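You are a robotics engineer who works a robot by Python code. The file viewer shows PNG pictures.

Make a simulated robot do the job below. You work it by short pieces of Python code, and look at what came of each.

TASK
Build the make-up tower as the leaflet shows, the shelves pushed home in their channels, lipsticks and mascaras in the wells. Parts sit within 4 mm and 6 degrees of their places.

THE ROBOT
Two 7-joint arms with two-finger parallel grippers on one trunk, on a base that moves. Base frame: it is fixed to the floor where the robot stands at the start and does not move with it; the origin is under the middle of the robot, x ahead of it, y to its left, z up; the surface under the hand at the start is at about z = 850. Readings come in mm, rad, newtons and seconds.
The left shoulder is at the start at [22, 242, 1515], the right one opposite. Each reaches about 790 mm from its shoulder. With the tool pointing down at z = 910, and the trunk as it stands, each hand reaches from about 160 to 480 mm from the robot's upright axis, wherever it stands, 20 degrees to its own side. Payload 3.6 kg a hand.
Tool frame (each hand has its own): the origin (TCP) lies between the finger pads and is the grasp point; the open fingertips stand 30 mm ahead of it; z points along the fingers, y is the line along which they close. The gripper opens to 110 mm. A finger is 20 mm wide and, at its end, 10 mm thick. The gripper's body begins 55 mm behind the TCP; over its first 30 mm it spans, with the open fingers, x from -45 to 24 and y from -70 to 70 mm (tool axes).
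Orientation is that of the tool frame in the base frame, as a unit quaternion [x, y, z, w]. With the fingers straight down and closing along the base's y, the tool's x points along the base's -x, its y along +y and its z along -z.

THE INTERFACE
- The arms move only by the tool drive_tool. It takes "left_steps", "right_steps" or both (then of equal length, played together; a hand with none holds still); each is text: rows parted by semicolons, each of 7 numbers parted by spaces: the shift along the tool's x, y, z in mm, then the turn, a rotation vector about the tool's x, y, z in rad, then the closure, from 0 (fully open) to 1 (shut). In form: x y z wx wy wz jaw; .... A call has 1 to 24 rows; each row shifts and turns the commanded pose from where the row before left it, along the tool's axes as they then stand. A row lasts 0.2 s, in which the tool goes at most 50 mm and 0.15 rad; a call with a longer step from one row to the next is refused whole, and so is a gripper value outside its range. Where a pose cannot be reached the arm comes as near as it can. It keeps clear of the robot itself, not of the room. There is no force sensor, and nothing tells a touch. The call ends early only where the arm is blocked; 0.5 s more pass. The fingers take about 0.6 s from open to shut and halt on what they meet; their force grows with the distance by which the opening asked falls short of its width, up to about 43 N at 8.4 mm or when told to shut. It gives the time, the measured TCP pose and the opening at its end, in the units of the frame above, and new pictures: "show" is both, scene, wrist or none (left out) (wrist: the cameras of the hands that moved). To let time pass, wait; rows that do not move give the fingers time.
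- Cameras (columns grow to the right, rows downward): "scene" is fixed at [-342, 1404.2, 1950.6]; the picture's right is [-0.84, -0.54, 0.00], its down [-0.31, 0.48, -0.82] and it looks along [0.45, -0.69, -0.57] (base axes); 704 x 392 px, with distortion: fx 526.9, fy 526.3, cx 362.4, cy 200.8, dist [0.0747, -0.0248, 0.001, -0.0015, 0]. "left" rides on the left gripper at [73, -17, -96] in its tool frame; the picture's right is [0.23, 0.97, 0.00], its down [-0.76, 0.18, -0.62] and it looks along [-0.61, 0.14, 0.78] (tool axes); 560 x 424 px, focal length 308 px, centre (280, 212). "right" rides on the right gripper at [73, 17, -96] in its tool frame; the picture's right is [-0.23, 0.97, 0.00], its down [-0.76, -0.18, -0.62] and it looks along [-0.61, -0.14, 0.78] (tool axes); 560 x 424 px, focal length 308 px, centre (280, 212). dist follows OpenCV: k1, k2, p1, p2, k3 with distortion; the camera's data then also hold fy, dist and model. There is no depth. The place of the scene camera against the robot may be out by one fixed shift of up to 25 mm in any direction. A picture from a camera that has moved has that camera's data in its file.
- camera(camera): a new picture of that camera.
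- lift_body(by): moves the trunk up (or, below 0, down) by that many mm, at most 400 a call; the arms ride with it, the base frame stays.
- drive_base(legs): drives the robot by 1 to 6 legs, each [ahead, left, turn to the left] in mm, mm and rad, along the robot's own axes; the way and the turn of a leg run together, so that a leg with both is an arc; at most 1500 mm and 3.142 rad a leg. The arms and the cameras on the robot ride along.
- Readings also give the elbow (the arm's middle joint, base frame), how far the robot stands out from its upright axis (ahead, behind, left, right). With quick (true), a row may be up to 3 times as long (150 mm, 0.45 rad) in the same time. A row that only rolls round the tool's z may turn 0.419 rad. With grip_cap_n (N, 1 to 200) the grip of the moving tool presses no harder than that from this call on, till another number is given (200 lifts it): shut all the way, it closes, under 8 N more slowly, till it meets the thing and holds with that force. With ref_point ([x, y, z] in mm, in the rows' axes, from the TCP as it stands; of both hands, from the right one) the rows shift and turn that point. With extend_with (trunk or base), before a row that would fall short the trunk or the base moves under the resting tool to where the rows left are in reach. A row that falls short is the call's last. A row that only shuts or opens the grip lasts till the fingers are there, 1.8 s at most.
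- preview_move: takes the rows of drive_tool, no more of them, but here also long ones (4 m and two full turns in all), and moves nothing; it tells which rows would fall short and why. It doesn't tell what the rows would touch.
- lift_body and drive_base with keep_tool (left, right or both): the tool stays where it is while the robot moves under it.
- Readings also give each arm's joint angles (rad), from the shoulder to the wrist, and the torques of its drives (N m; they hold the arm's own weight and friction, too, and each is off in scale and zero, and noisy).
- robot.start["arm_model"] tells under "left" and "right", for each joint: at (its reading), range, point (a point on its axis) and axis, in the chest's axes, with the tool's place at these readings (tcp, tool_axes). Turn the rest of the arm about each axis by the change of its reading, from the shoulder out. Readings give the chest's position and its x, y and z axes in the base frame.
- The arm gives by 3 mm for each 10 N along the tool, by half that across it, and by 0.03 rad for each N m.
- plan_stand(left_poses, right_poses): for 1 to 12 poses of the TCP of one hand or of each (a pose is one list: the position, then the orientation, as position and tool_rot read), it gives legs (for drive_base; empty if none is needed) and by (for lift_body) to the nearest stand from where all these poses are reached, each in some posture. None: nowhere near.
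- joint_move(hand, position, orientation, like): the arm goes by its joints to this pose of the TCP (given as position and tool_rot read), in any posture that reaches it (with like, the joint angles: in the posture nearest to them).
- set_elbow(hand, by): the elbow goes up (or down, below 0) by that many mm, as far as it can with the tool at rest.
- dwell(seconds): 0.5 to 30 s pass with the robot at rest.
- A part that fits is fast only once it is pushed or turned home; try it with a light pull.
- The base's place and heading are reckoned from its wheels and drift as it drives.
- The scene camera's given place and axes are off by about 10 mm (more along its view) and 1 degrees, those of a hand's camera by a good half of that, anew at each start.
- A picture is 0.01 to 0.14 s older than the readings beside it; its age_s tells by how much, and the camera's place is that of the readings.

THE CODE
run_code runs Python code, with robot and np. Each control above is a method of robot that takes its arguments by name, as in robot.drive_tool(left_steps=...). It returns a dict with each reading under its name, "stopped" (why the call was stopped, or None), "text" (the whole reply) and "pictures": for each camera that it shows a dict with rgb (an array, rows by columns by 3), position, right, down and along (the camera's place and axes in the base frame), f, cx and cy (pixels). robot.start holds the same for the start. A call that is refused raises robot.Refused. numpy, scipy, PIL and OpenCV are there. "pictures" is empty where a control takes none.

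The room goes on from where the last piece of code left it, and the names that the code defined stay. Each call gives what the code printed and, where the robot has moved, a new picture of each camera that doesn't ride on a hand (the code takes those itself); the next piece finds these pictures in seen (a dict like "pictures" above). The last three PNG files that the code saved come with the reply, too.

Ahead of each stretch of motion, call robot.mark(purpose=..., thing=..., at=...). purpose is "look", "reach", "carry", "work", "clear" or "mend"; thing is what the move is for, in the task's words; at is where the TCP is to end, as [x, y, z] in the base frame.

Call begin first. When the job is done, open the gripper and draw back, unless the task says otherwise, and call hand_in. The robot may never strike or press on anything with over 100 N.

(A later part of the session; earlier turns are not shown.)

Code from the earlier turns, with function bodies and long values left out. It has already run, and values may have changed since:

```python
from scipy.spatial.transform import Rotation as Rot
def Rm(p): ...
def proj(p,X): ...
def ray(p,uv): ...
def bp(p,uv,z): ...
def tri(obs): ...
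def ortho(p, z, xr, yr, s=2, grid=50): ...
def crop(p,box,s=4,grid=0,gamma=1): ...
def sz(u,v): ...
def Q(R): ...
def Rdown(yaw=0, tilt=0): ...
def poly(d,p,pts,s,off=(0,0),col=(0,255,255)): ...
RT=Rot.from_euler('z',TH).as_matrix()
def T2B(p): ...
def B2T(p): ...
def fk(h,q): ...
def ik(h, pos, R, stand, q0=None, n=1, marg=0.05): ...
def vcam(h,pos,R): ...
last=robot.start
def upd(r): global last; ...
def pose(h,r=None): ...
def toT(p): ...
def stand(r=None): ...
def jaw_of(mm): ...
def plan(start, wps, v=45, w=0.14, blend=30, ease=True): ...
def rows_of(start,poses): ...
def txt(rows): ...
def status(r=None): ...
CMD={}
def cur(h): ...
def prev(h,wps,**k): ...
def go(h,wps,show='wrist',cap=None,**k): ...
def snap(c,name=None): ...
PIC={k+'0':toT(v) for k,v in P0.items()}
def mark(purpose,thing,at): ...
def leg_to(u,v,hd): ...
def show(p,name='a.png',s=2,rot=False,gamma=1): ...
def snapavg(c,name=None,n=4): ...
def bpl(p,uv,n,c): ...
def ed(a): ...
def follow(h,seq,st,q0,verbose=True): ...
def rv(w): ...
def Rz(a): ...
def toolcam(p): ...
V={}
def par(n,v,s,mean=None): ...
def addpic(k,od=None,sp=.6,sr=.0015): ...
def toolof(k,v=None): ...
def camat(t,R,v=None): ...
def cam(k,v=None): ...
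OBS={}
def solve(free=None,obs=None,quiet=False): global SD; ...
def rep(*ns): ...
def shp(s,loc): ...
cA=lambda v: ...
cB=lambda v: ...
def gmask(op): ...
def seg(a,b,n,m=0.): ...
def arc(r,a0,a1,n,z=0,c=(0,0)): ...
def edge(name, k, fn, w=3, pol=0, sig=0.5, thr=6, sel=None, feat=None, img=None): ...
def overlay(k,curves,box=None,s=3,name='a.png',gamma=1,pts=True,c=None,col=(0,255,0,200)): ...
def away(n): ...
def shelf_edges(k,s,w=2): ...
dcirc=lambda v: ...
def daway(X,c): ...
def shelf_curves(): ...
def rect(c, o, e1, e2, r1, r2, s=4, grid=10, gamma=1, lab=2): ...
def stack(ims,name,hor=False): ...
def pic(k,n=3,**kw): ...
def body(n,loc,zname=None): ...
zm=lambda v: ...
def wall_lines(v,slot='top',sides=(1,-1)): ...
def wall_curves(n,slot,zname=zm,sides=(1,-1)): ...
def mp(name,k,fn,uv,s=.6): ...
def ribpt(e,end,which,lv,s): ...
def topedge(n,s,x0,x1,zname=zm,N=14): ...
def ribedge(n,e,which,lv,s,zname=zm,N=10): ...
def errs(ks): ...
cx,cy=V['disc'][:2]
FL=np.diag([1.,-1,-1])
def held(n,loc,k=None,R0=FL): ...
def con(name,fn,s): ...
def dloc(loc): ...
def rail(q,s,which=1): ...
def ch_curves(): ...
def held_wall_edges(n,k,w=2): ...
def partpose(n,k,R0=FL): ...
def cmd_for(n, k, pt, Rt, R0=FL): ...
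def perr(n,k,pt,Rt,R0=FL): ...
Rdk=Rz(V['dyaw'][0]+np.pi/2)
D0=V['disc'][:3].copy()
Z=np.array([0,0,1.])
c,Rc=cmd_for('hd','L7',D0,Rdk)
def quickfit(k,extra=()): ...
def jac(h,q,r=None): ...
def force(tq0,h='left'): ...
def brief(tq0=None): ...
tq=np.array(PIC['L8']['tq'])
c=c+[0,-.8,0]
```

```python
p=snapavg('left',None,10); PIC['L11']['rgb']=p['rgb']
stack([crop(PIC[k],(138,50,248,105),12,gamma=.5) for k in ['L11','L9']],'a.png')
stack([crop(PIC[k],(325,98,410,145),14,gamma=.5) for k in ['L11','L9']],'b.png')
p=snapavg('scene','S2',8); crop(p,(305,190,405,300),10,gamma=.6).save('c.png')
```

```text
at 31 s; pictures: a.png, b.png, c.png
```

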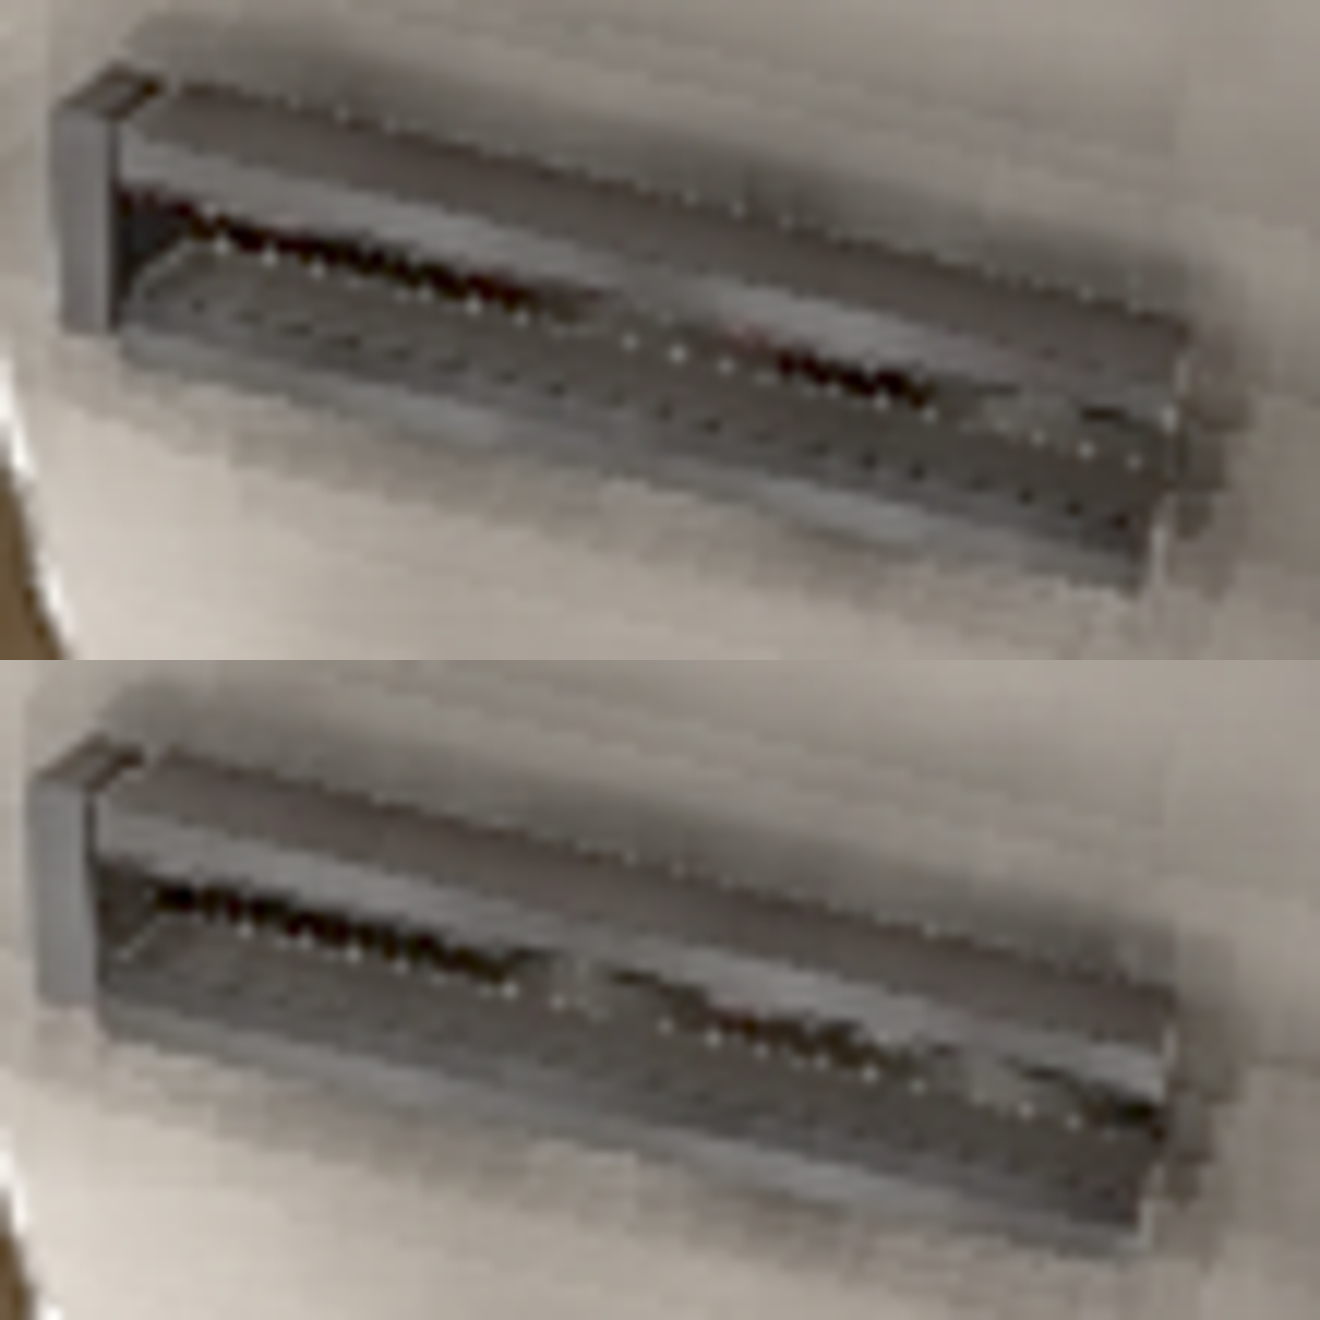

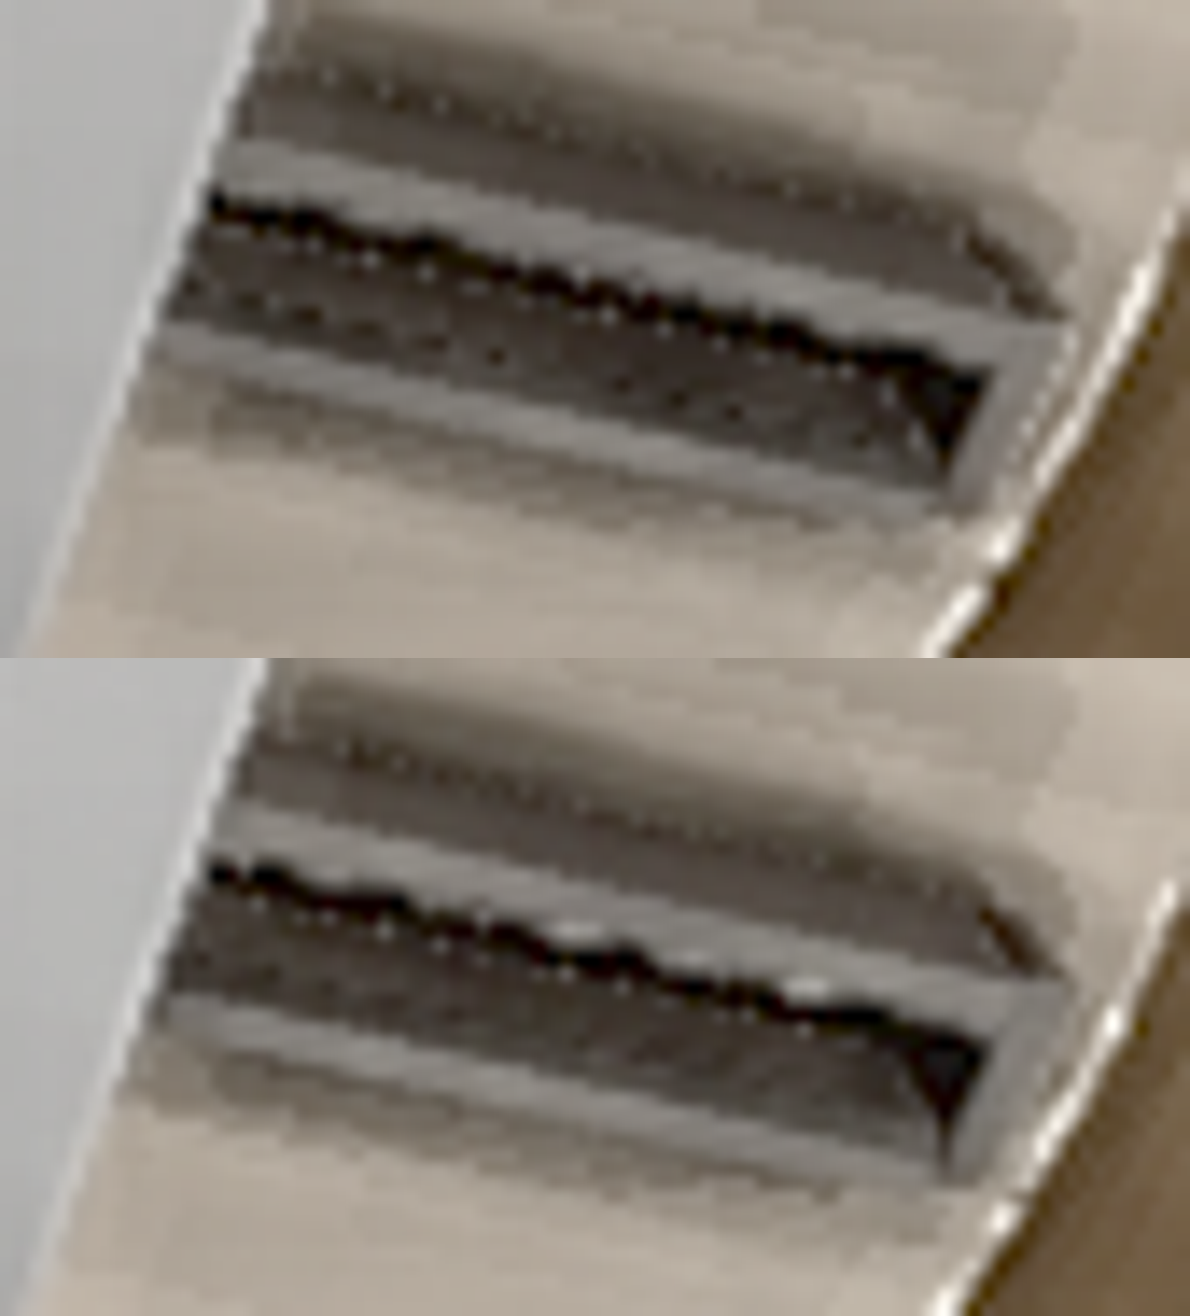

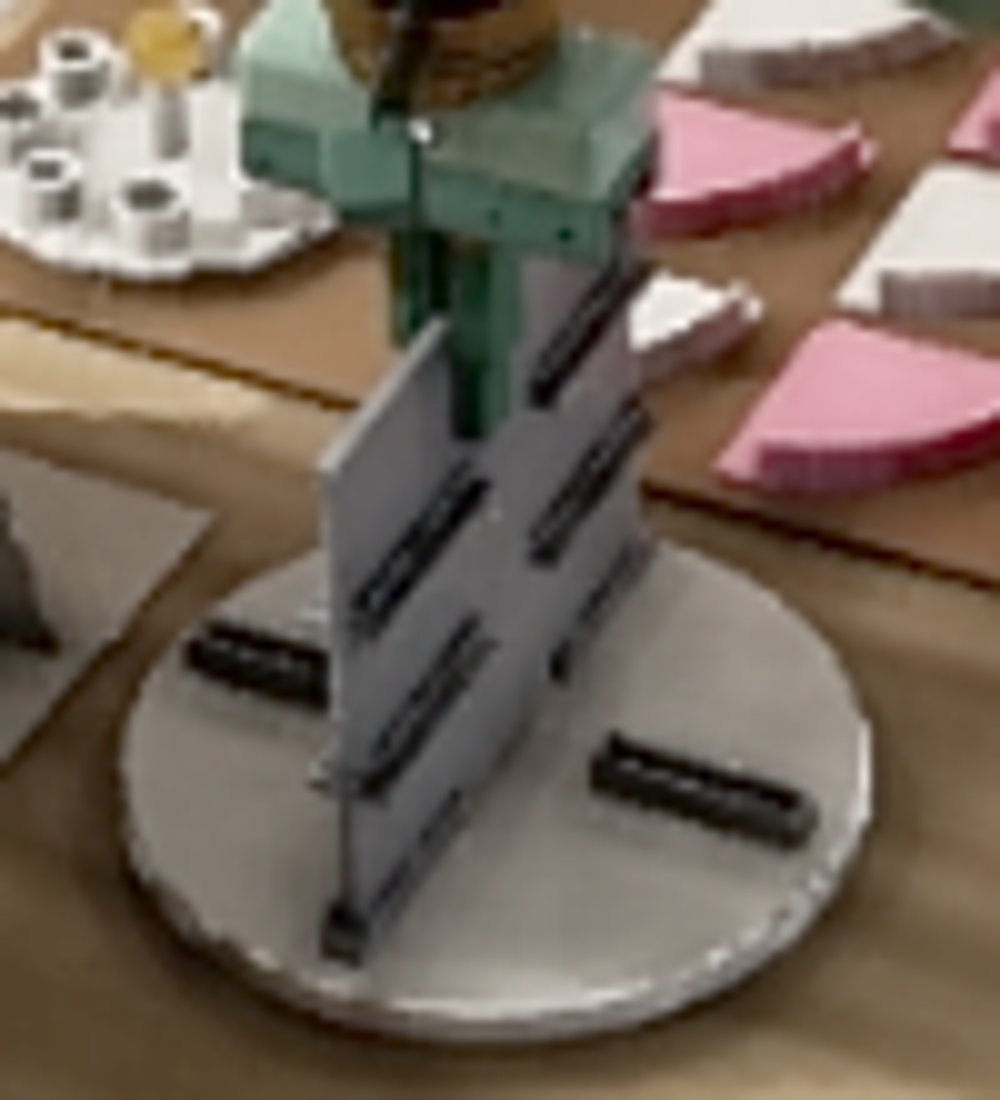

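```python
mark('work','dark wall',c)
r=go('left',[(c+18*Z,Rc,1,10)],show=None,blend=0); tq=np.array(last['left_joint torques']); brief(tq)
r=go('left',[(c+3*Z,Rc,1,8),(c-10.5*Z,Rc,1,5)],show=None,blend=0); brief(tq)
p=pic('L12'); quickfit('L12'); perr('hd','L12',D0,Rdk)
r=go('left',[(c+2.9*Z,Rc,1,7)],show=None,blend=0); brief(tq)
p=pic('L13'); quickfit('L13'); perr('hd','L13',D0,Rdk); errs(['L12','L13'])
overlay('L13',[held('hd',lambda v,l=l:l,'L13')(V) for l in wall_lines(V,'top',(1,))]+ch_curves()+[dcirc(V)],(130,0,430,240),4,'a.png',gamma=.6)
```

```text
at [ 429.2  361.4 1056.2] lag [-2.9  2.2  0.9] open 4.6 F [0. 0. 0.] None
at [ 430.1  366.1 1042. ] lag [-1.9  7.  15.2] open 4.7 F [  5.6 -17.1 -49.9] None
part off [0.25 4.73 5.48] rot mrad [-9.1  0.5 -6.6]
at [ 429.9  364.7 1044.9] lag [-2.2  5.6  4.7] open 4.7 F [  2.6 -12.2 -16.4] None
part off [-0.06  5.6   6.61] rot mrad [ 9.5  2.6 -7.1]
L12 [ 432.  359. 1027.] [-2.02  8.22 15.92] [-6.7 -2.5 -1.1]
L13 [ 432.  359. 1040.] [-1.97  5.91  4.02] [11.9 -0.4 -1.5]
at 35 s; pictures: scene, a.png
```

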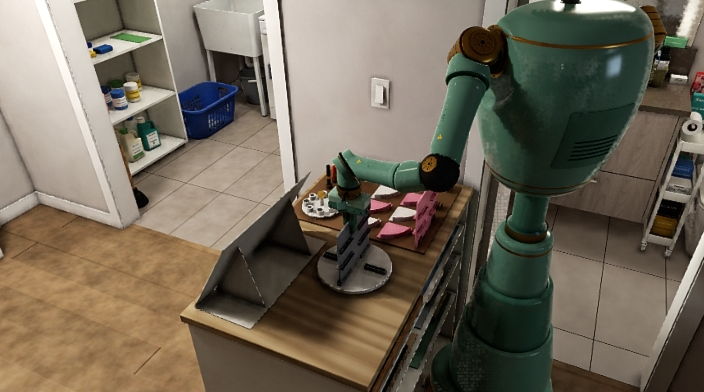

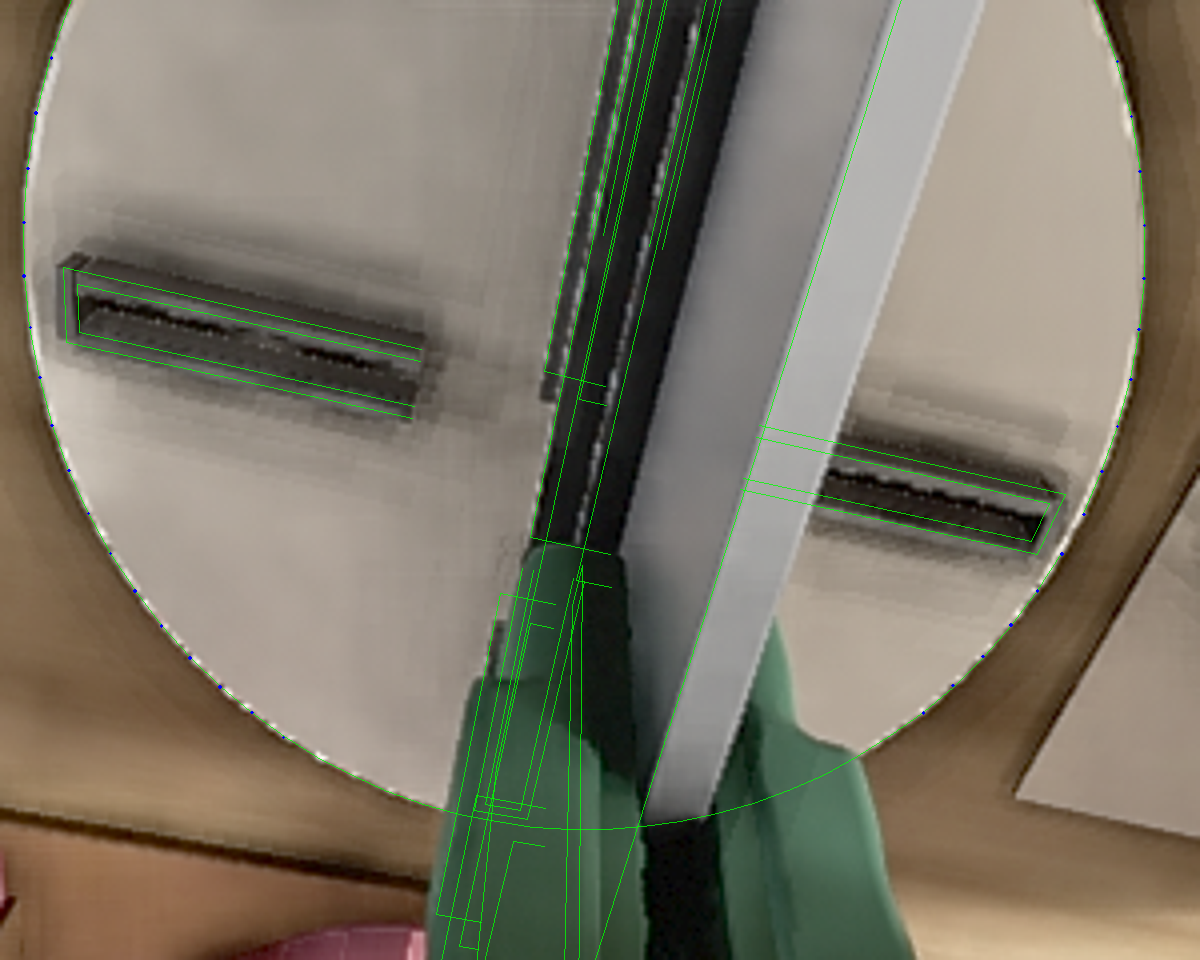

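```python
mark('mend','dark wall',c+24*Z)
r=go('left',[(c+25*Z,Rc,1,10)],show=None,blend=0); tq=np.array(last['left_joint torques']); brief(tq)
p=pic('L14',6); quickfit('L14')
stack([crop(PIC[k],(240,60,330,220),7,grid=10,gamma=.6) for k in ['L7','L14']],'a.png',True)
```

```text
at [ 431.2  359.3 1062.3] lag [-0.9  0.1  0. ] open 4.7 F [0. 0. 0.] None
at 36 s; pictures: scene, a.png
```

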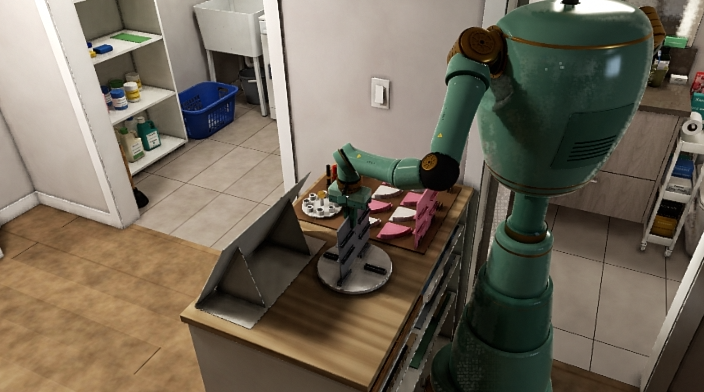

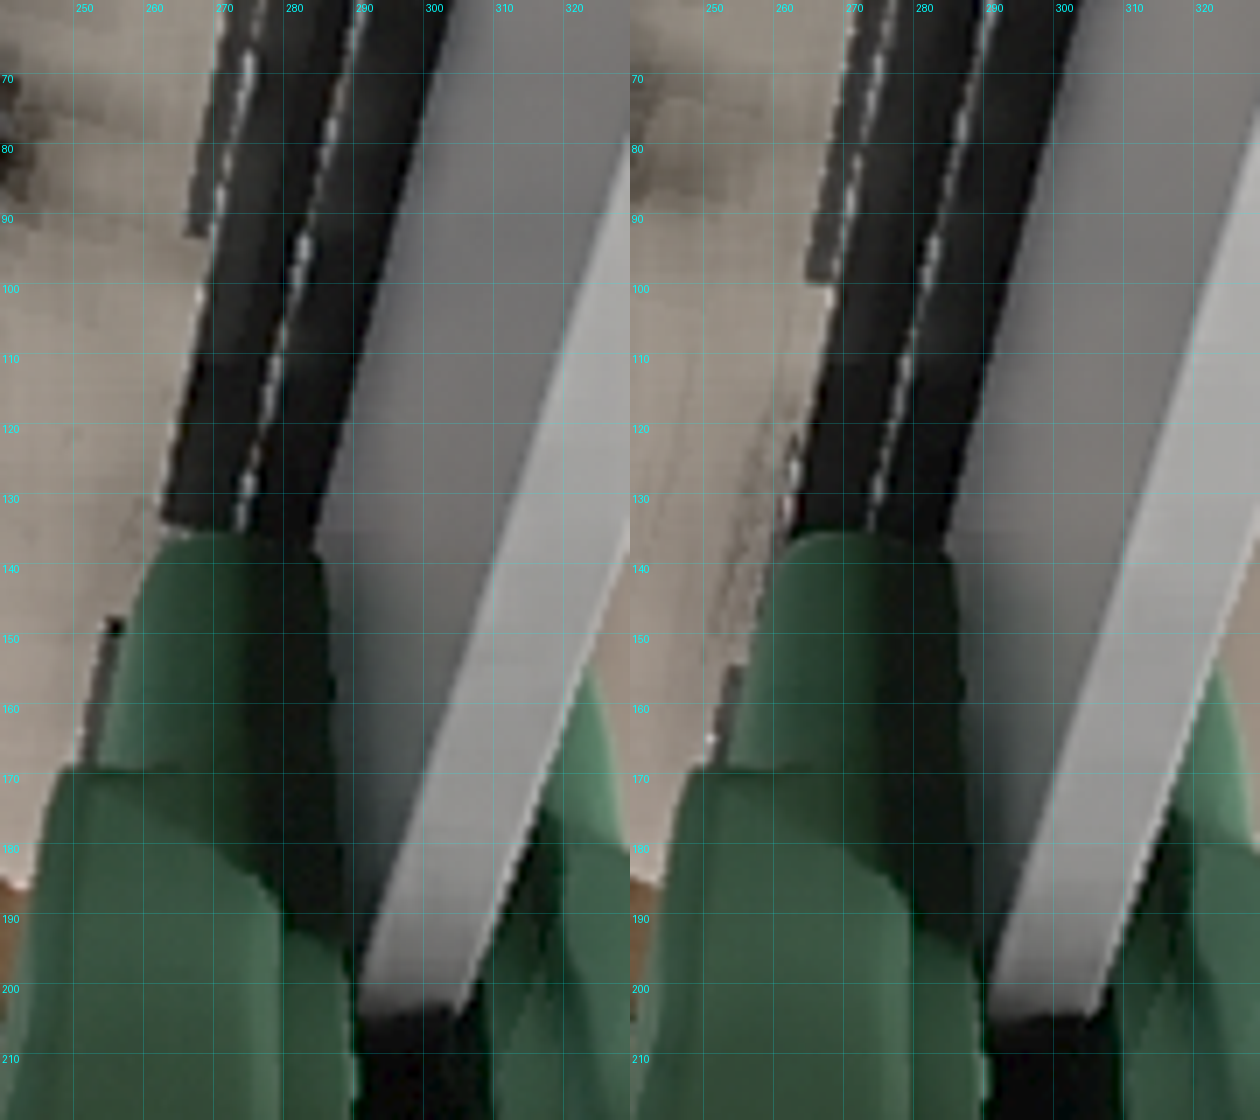

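```python
par('slotx',6,3)
sl=lambda v:[[v['slotx'][0],v['wd'][2]/2,v['wd'][1]],[v['slotx'][0],-v['wd'][2]/2,v['wd'][1]]]
mp('hd1','L7',held('hd',ribpt(1,0,0,0,1),'L7'),(266.1,93),.5); mp('hd2','L7',held('hd',ribpt(-1,0,0,0,1),'L7'),(254.7,147.7),.5)
mp('hd3','L7',held('hd',sl,'L7'),[(290.7,204.2),(305.5,204)],1.5)
par('hd2',V['hd']+[-5,0,0,0,-.035,0],[5,1.5,3,.01,.05,.01])
mp('hd1','L14',held('hd2',ribpt(1,0,0,0,1),'L14'),(264.6,99.7),.5); mp('hd2','L14',held('hd2',ribpt(-1,0,0,0,1),'L14'),(253.5,154.3),.5)
mp('hd3','L14',held('hd2',sl,'L14'),[(290.6,204.9),(305.5,204.7)],1.5)
con('hdc2',lambda v:held('hd2',lambda v:[20,0,160])(v)[0,1],.3)
con('hdc3',lambda v:(held('hd2',lambda v:[20,0,160])(v)-held('hd',lambda v:[20,0,160])(v))[0],.6)
solve(quiet=True)
for i in range(2): held_wall_edges('hd2','L14',2); solve()
rep('hd','hd2','wd','rib','disc','zs','slotx','ext')
D0=V['disc'][:3].copy()
for k in ['L8','L9','L11']: perr('hd',k,D0,Rdk)
for k in ['L12','L13','L14']: perr('hd2',k,D0,Rdk)
overlay('L14',[held('hd2',lambda v,l=l:l,'L14')(V) for l in wall_lines(V,'top',(1,))]+ch_curves()+[dcirc(V)],(130,0,430,240),5,'a.png',gamma=.6)
```

```text
iters 4 n 1214 rms 0.5 med 0.22
iters 4 n 1214 rms 0.5 med 0.22
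hd [-19.621, 0.064, 170.978, 0.002, -0.005, -0.0] +- [0.563, 0.348, 0.91, 0.002, 0.005, 0.003]
hd2 [-26.429, 0.05, 169.717, 0.002, -0.047, 0.001] +- [0.675, 0.349, 0.964, 0.002, 0.006, 0.003]
wd [198.241, 180.124, 4.92] +- [1.205, 0.908, 0.061]
rib [60.318, 10.026, 68.552, 4.204, 59.788, 19.439, 98.073] +- [1.107, 0.213, 1.226, 0.421, 0.762, 0.205, 0.725]
disc [430.222, 340.804, 867.2, 114.924] +- [0.287, 0.311, 0.679, 0.215]
zs [859.041] +- [0.653]
slotx [24.762] +- [0.905]
ext [-9.5333, -2.1149, 9.3346, -0.008, -0.006, 0.0004] +- [0.325, 0.225, 0.45, 0.001, 0.001, 0.001]
part off [0.26 1.26 5.44] rot mrad [-3.  -0.2 -6.4]
part off [ 0.26 -0.27  1.23] rot mrad [-2.8 -0.3 -6.4]
part off [-0.13 -0.39  3.34] rot mrad [-8.2  4.4 -5.5]
part off [ 0.25 -2.14  6.33] rot mrad [-57.5   0.2  -8.3]
part off [-0.06 -1.29  7.34] rot mrad [-38.9   2.3  -8.7]
part off [ 0.23 -8.26 25.89] rot mrad [-52.3   4.2  -7.3]
at 36 s; pictures: a.png
```

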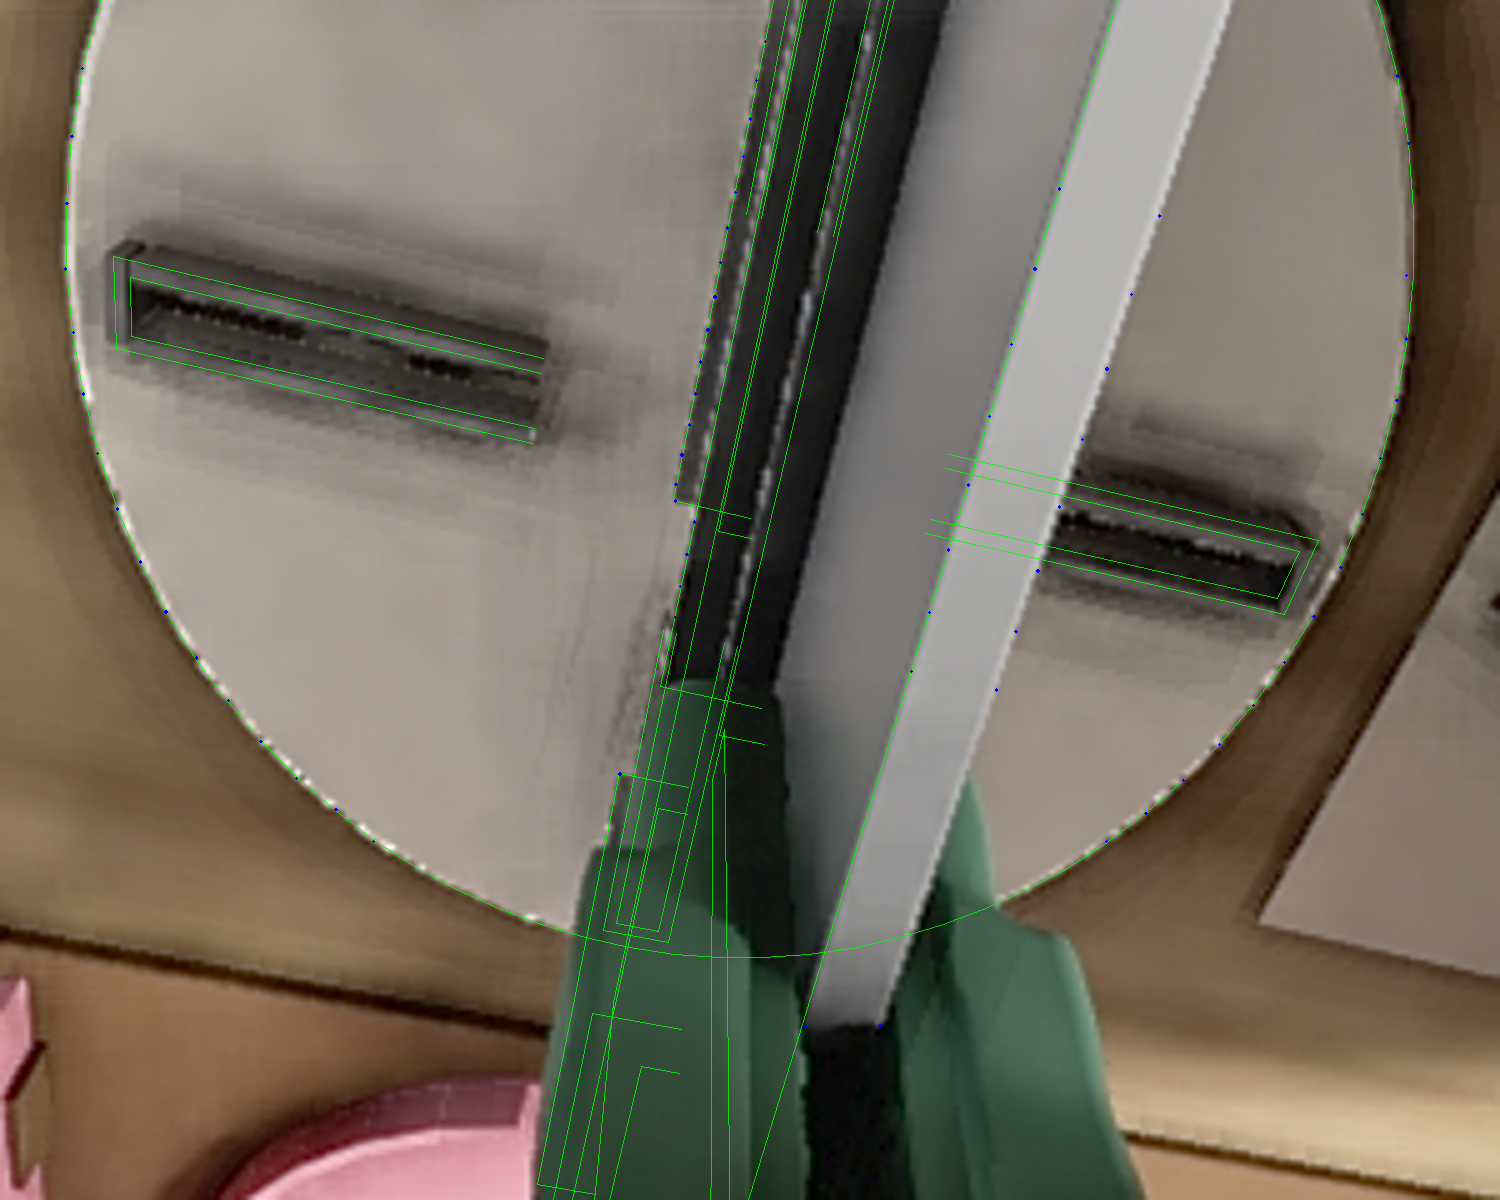

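```python
for n in ['hd3@L7','hd3@L14']: OBS.pop(n)
par('ch',[12,4.5,7.3,35,101],[1,1.5,1.5,3,1.5])
LUM=(.3,.5,.2)
def rail_edges(k,w=1.5):
    c=cam(k)
    for q in (0,2):
        s=1 if q==0 else -1     # side facing the camera (+v)
        pol=1 if q==0 else -1
        edge('ro%d'%q,k,rail(q,s,2),w,pol=-pol*POL,feat=LUM,thr=3,sig=.6,sel=lambda X,c:(X[:,0]<V['disc'][0])|(X[:,0]>V['disc'][0]+62))
        edge('ri%d'%q,k,rail(q,-s,1),w,pol=-pol*POL,feat=LUM,thr=3,sig=.6,sel=lambda X,c:(X[:,0]<V['disc'][0])|(X[:,0]>V['disc'][0]+62))
POL=1
for it in range(2):
    for k in ['L7','L8','L9','L11','L14']: rail_edges(k)
    solve()
rep('hd','hd2','wd','rib','disc','zs','ch','dyaw','ext')
D0=V['disc'][:3].copy(); Rdk=Rz(V['dyaw'][0]+np.pi/2)
for k in ['L8','L9','L11']: perr('hd',k,D0,Rdk)
for k in ['L12','L13','L14']: perr('hd2',k,D0,Rdk)
stack([overlay('L11',ch_curves(),b,12,None,gamma=.5) for b in [(138,50,248,105),(315,95,425,150)]],'a.png')
```

```text
iters 4 n 1290 rms 0.49 med 0.21
iters 4 n 1366 rms 0.47 med 0.2
hd [-19.684, -0.01, 170.855, 0.002, 0.001, -0.001] +- [0.564, 0.344, 0.908, 0.002, 0.005, 0.003]
hd2 [-26.491, -0.054, 169.745, 0.002, -0.042, 0.0] +- [0.716, 0.346, 0.96, 0.002, 0.007, 0.003]
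wd [198.081, 180.666, 4.876] +- [1.205, 0.912, 0.061]
rib [59.509, 9.848, 68.151, 4.126, 60.242, 19.559, 98.329] +- [1.109, 0.212, 1.225, 0.422, 0.764, 0.206, 0.727]
disc [430.257, 340.772, 867.324, 114.898] +- [0.286, 0.312, 0.68, 0.215]
zs [859.115] +- [0.654]
ch [12.473, 5.651, 5.871, 35.0, 101.0] +- [0.946, 0.346, 0.305, 3.0, 1.5]
dyaw [-0.007] +- [0.002]
ext [-9.4517, -2.0533, 9.3174, -0.0079, -0.0064, 0.0004] +- [0.327, 0.223, 0.452, 0.001, 0.001, 0.001]
part off [0.14 1.24 5.44] rot mrad [ 3.  -0.7  0.8]
part off [ 0.13 -0.29  1.23] rot mrad [ 3.2 -0.9  0.3]
part off [-0.26 -0.37  3.34] rot mrad [-2.2  3.8  1.4]
part off [ 0.1  -2.19  6.19] rot mrad [-52.6   0.3  -1.4]
part off [-0.21 -1.33  7.19] rot mrad [-33.9   2.4  -1.8]
part off [ 0.1  -8.36 25.75] rot mrad [-47.2   4.4  -0.1]
at 36 s; pictures: a.png
```

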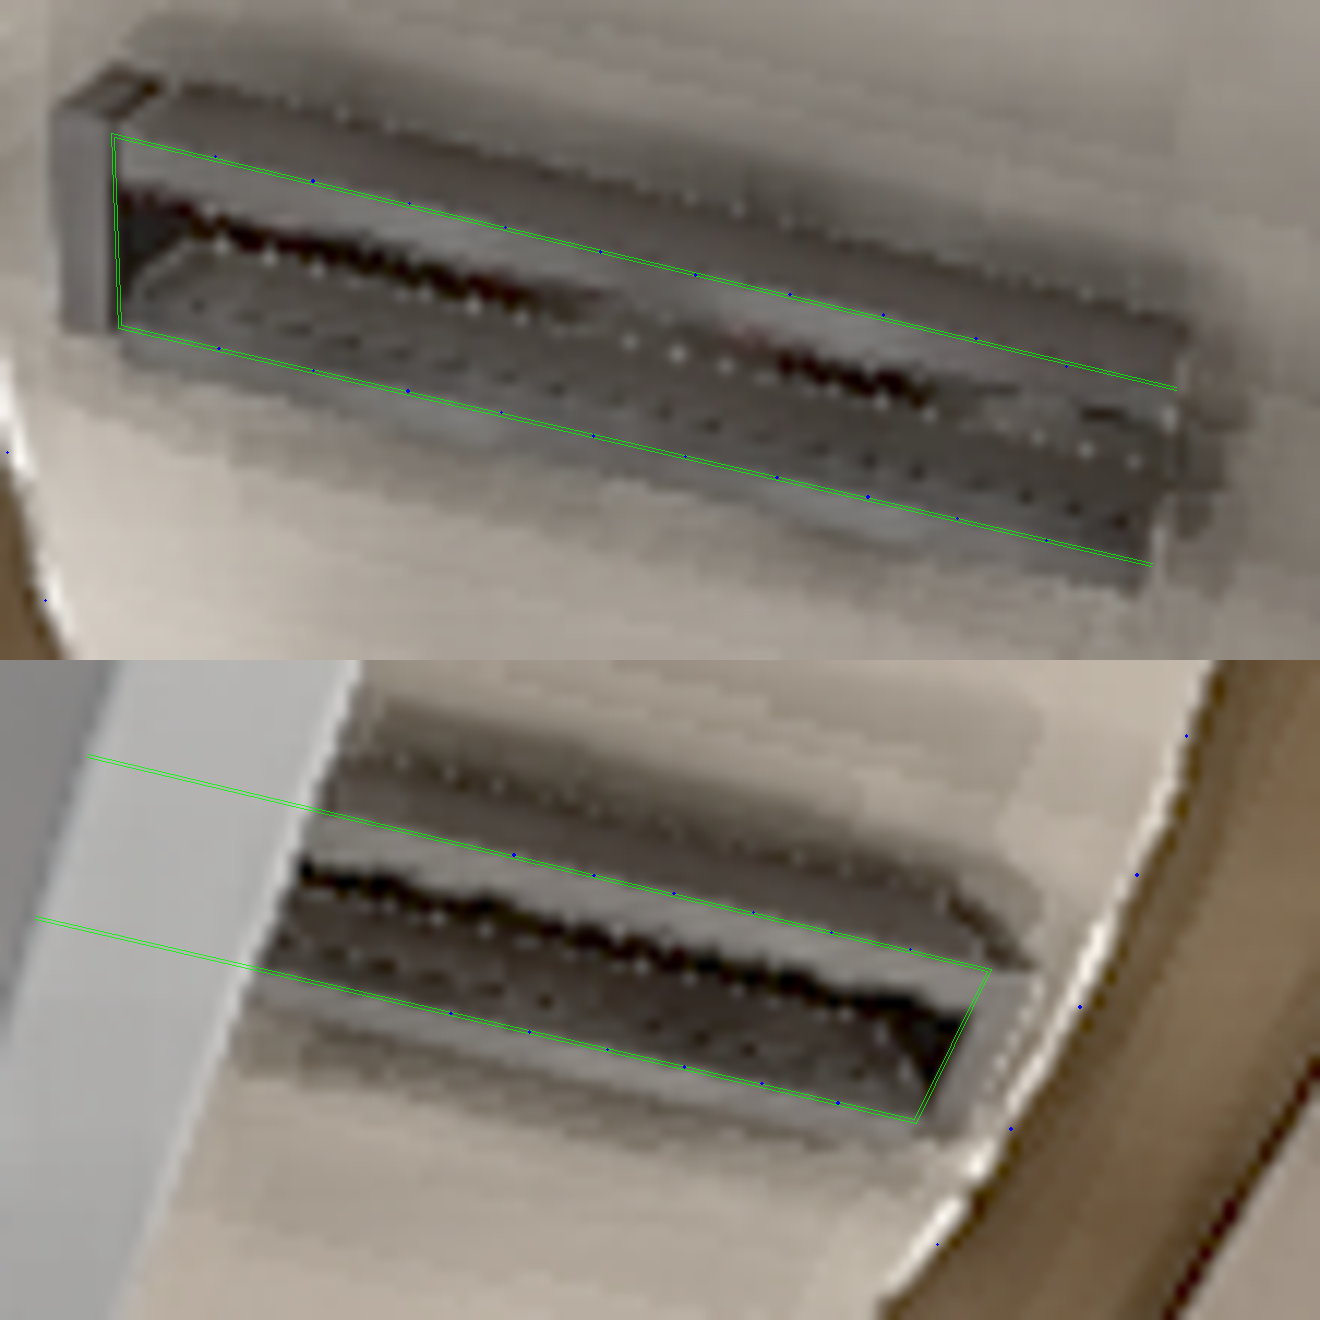

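```python
TG=D0+[0,.6,0]
c,Rc=cmd_for('hd2','L14',TG,Rdk)
mark('mend','dark wall',c)
r=go('left',[(c+16*Z,Rc,1,8)],show=None,blend=0); tq=np.array(last['left_joint torques']); brief(tq)
def quickfit(k,extra=()):
    for w in (3,1.5):
        edge('disc',k,dcirc,w,sel=lambda X,c:daway(X,c)&(abs(X[:,0]-V['disc'][0])>50),sig=.4)
        if w<2: rail_edges(k)
        solve(['n_'+k]+list(extra),[o for o in OBS if o.endswith('@'+k)],quiet=True)
p=pic('L15'); quickfit('L15'); perr('hd2','L15',TG,Rdk)
```

```text
at [ 429.   360.8 1054.4] lag [-2.2  0.7  0.8] open 4.7 F [0. 0. 0.] None
part off [ 0.05  0.19 16.39] rot mrad [-1.4 -3.8  1.6]
at 37 s; pictures: scene
```

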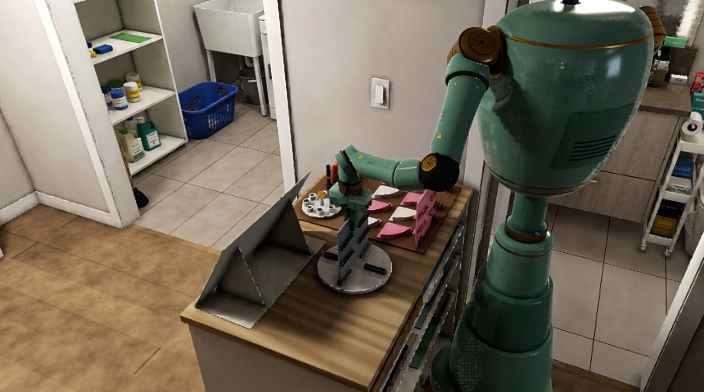

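```python
mark('carry','dark wall',c)
r=go('left',[(c+6*Z,Rc,1,5)],show=None,blend=0); brief(tq)
p=pic('L16'); quickfit('L16'); perr('hd2','L16',TG,Rdk)
if abs(force(tq)[2])<5:
    mark('work','dark wall',c)
    r=go('left',[(c-9.5*Z,Rc,1,5)],show=None,blend=0); brief(tq)
    p=pic('L17'); quickfit('L17'); perr('hd2','L17',TG,Rdk)
    overlay('L17',[held('hd2',lambda v,l=l:l,'L17')(V) for l in wall_lines(V,'top',(1,))]+ch_curves()+[dcirc(V)],(130,0,430,240),4,'a.png',gamma=.6)
```

```text
at [ 430.8  361.3 1044.3] lag [-0.4  1.3  0.7] open 4.7 F [ 2.1 -0.4 -3.1] None
part off [-0.01  0.55  6.14] rot mrad [-1.6 -2.2  0.5]
at [ 430.1  360.8 1038.4] lag [-1.1  0.8 10.3] open 4.7 F [  6.2  -0.  -31.6] None
part off [0.13 0.35 0.57] rot mrad [ 4.7 -3.   0.7]
at 39 s; pictures: scene, a.png
```

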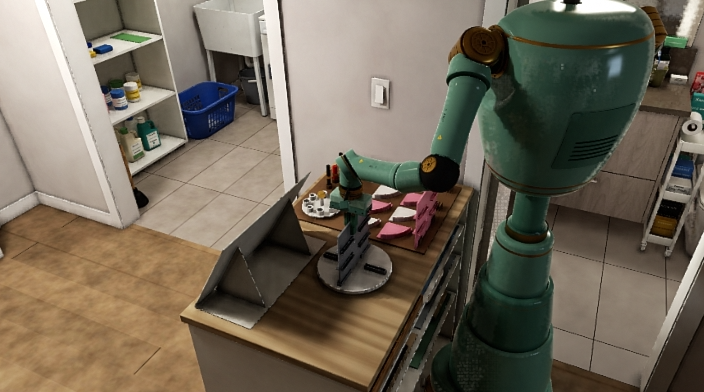

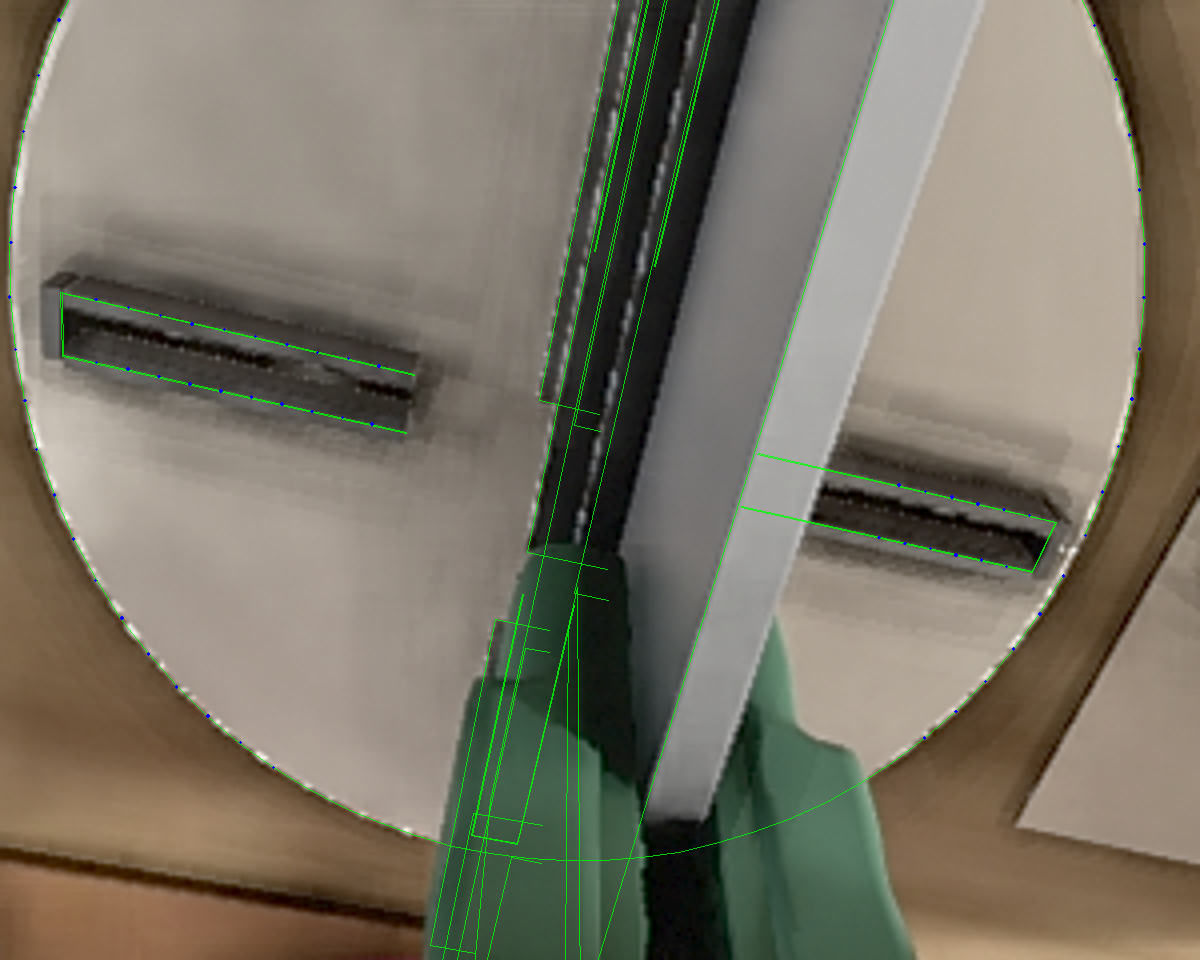

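```python
mark('work','dark wall',c)
r=go('left',[(c+1.9*Z,Rc,1,7)],show=None,blend=0); brief(tq)
p=pic('L18'); quickfit('L18'); perr('hd2','L18',TG,Rdk); errs(['L16','L17','L18'])
print(PIC['L16']['tq'],PIC['L18']['tq'])
stack([crop(PIC[k],(120,20,430,240),4,gamma=.6) for k in ['L17','L18']],'a.png')
```

```text
at [ 428.6  361.1 1039.5] lag [-2.6  1.  -0. ] open 4.7 F [ 1.3  0.3 -2. ] None
part off [-0.28  0.29  1.7 ] rot mrad [-3.3 -4.6 -0.3]
L16 [ 431.  360. 1044.] [-1.52  1.46  0.51] [-3.7 -0.8  0.7]
L17 [ 431.  360. 1028.] [-1.55  0.18 10.56] [ 2.6 -1.6  0.9]
L18 [ 431.  360. 1040.] [-2.2   1.49  0.13] [-5.3 -3.2 -0.1]
[-2.65, 7.3, 5.08, 4.31, -0.03, 0.04, -0.1] [-3.23, 7.43, 5.18, 4.18, -0.02, 0.04, -0.08]
at 40 s; pictures: scene, a.png
```

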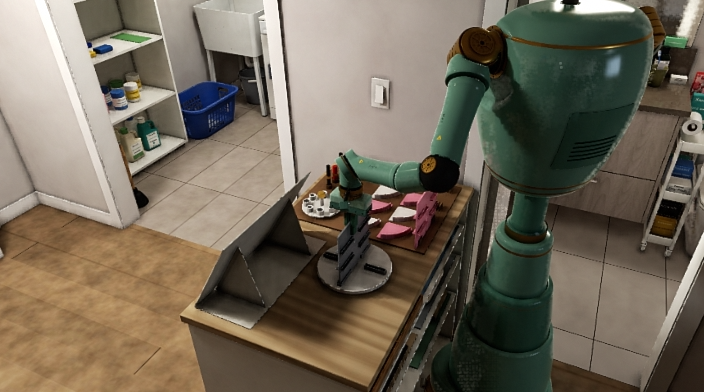

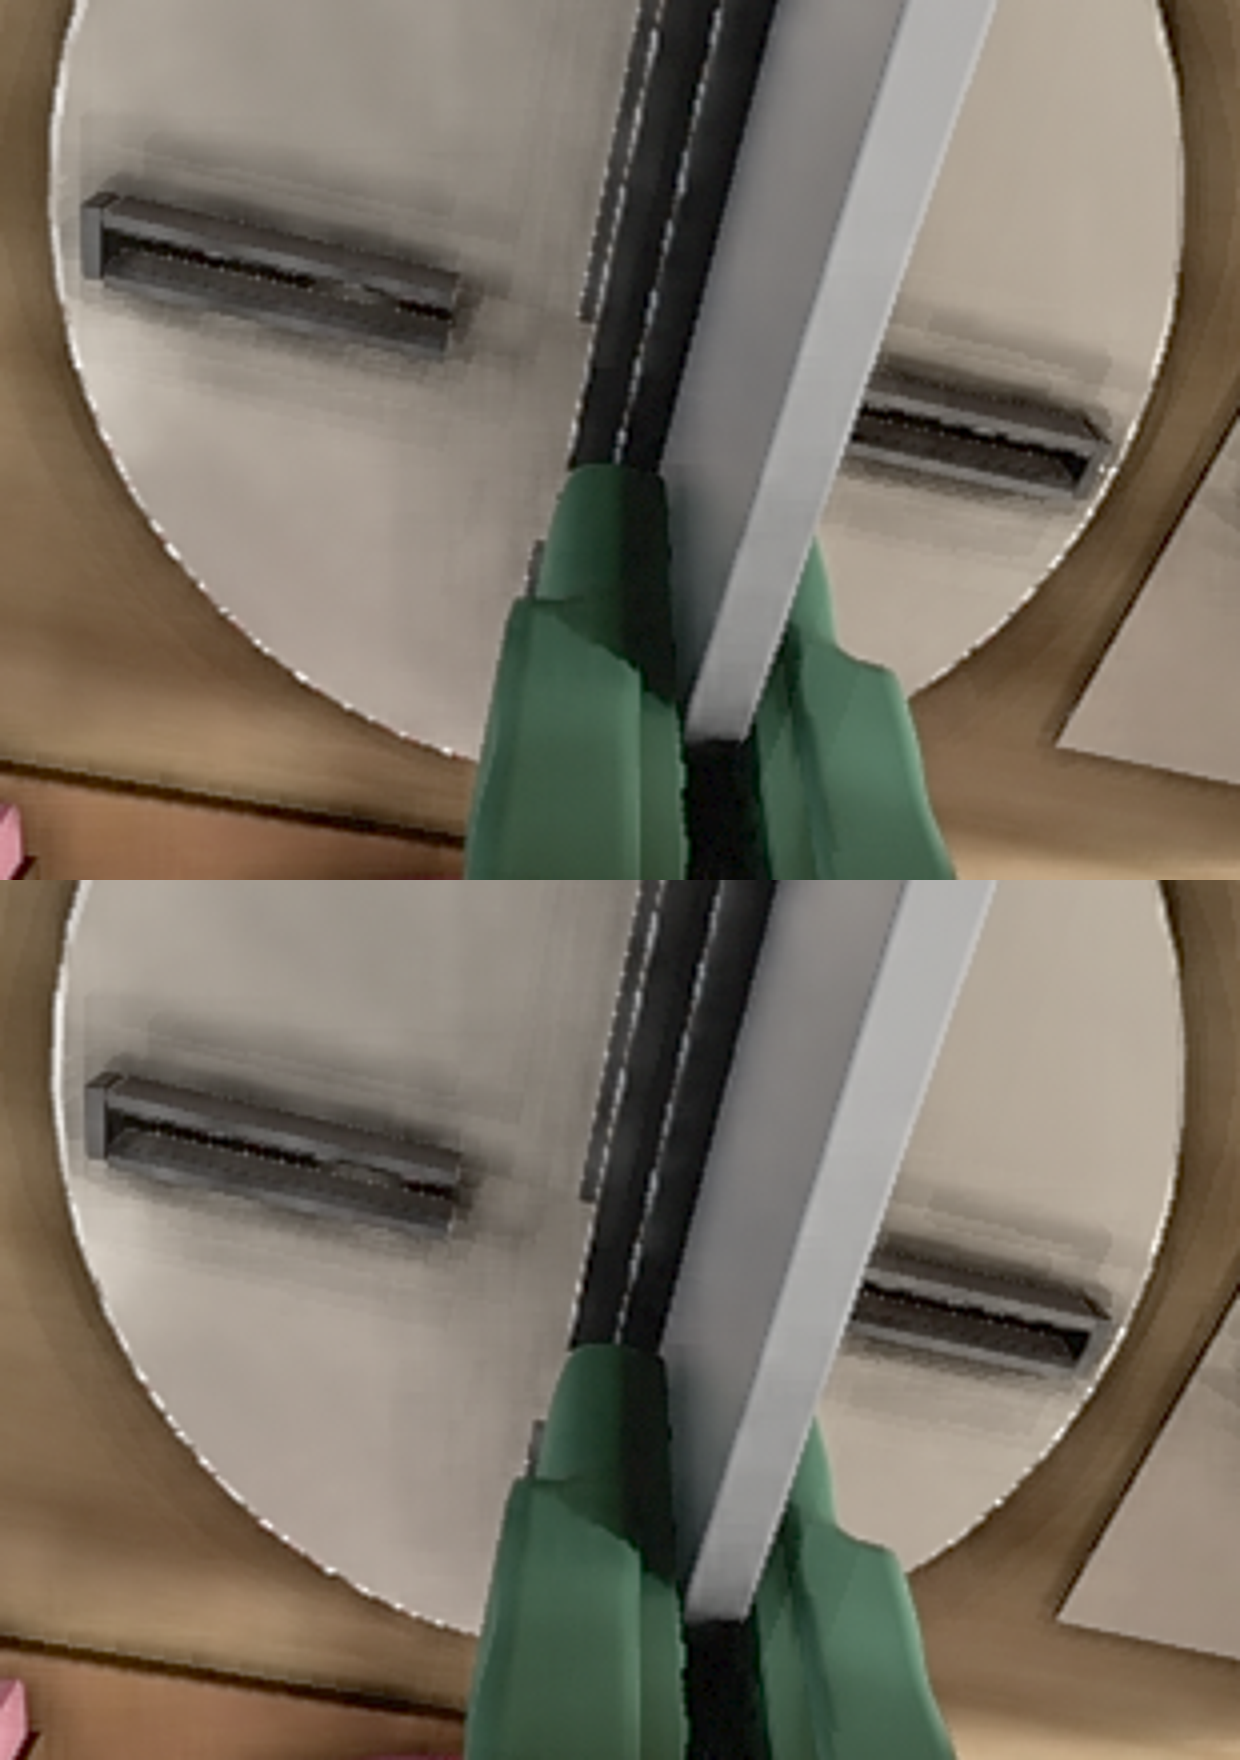

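```python
mark('clear','dark wall',(cx,cy+20,1100))
r=go('left',[(c-.3*Z,Rc,1,5)],show=None,blend=0)
r=go('left',[(None,None,jaw_of(40))],show=None)
r=go('left',[((c[0],c[1]-3,1100),Rdown(-90.5),jaw_of(60),35)],show=None); brief()
p=pic('L19'); quickfit('L19'); 
par('D',[D0[0],D0[1],0,np.pi/2-.007,0,0],[.5,1,.2,.005,.06,.002])
zd=lambda v:v['disc'][2]
overlay('L19',wall_curves('D','top',zd,sides=(1,))+ch_curves()+[dcirc(V)],(130,0,430,290),5,'a.png',gamma=.6)
```

```text
at [ 429.4  357.9 1100.2] lag [-1.7  0.8  0.2] open 59.3 F None None
at 42 s; pictures: scene, a.png
```

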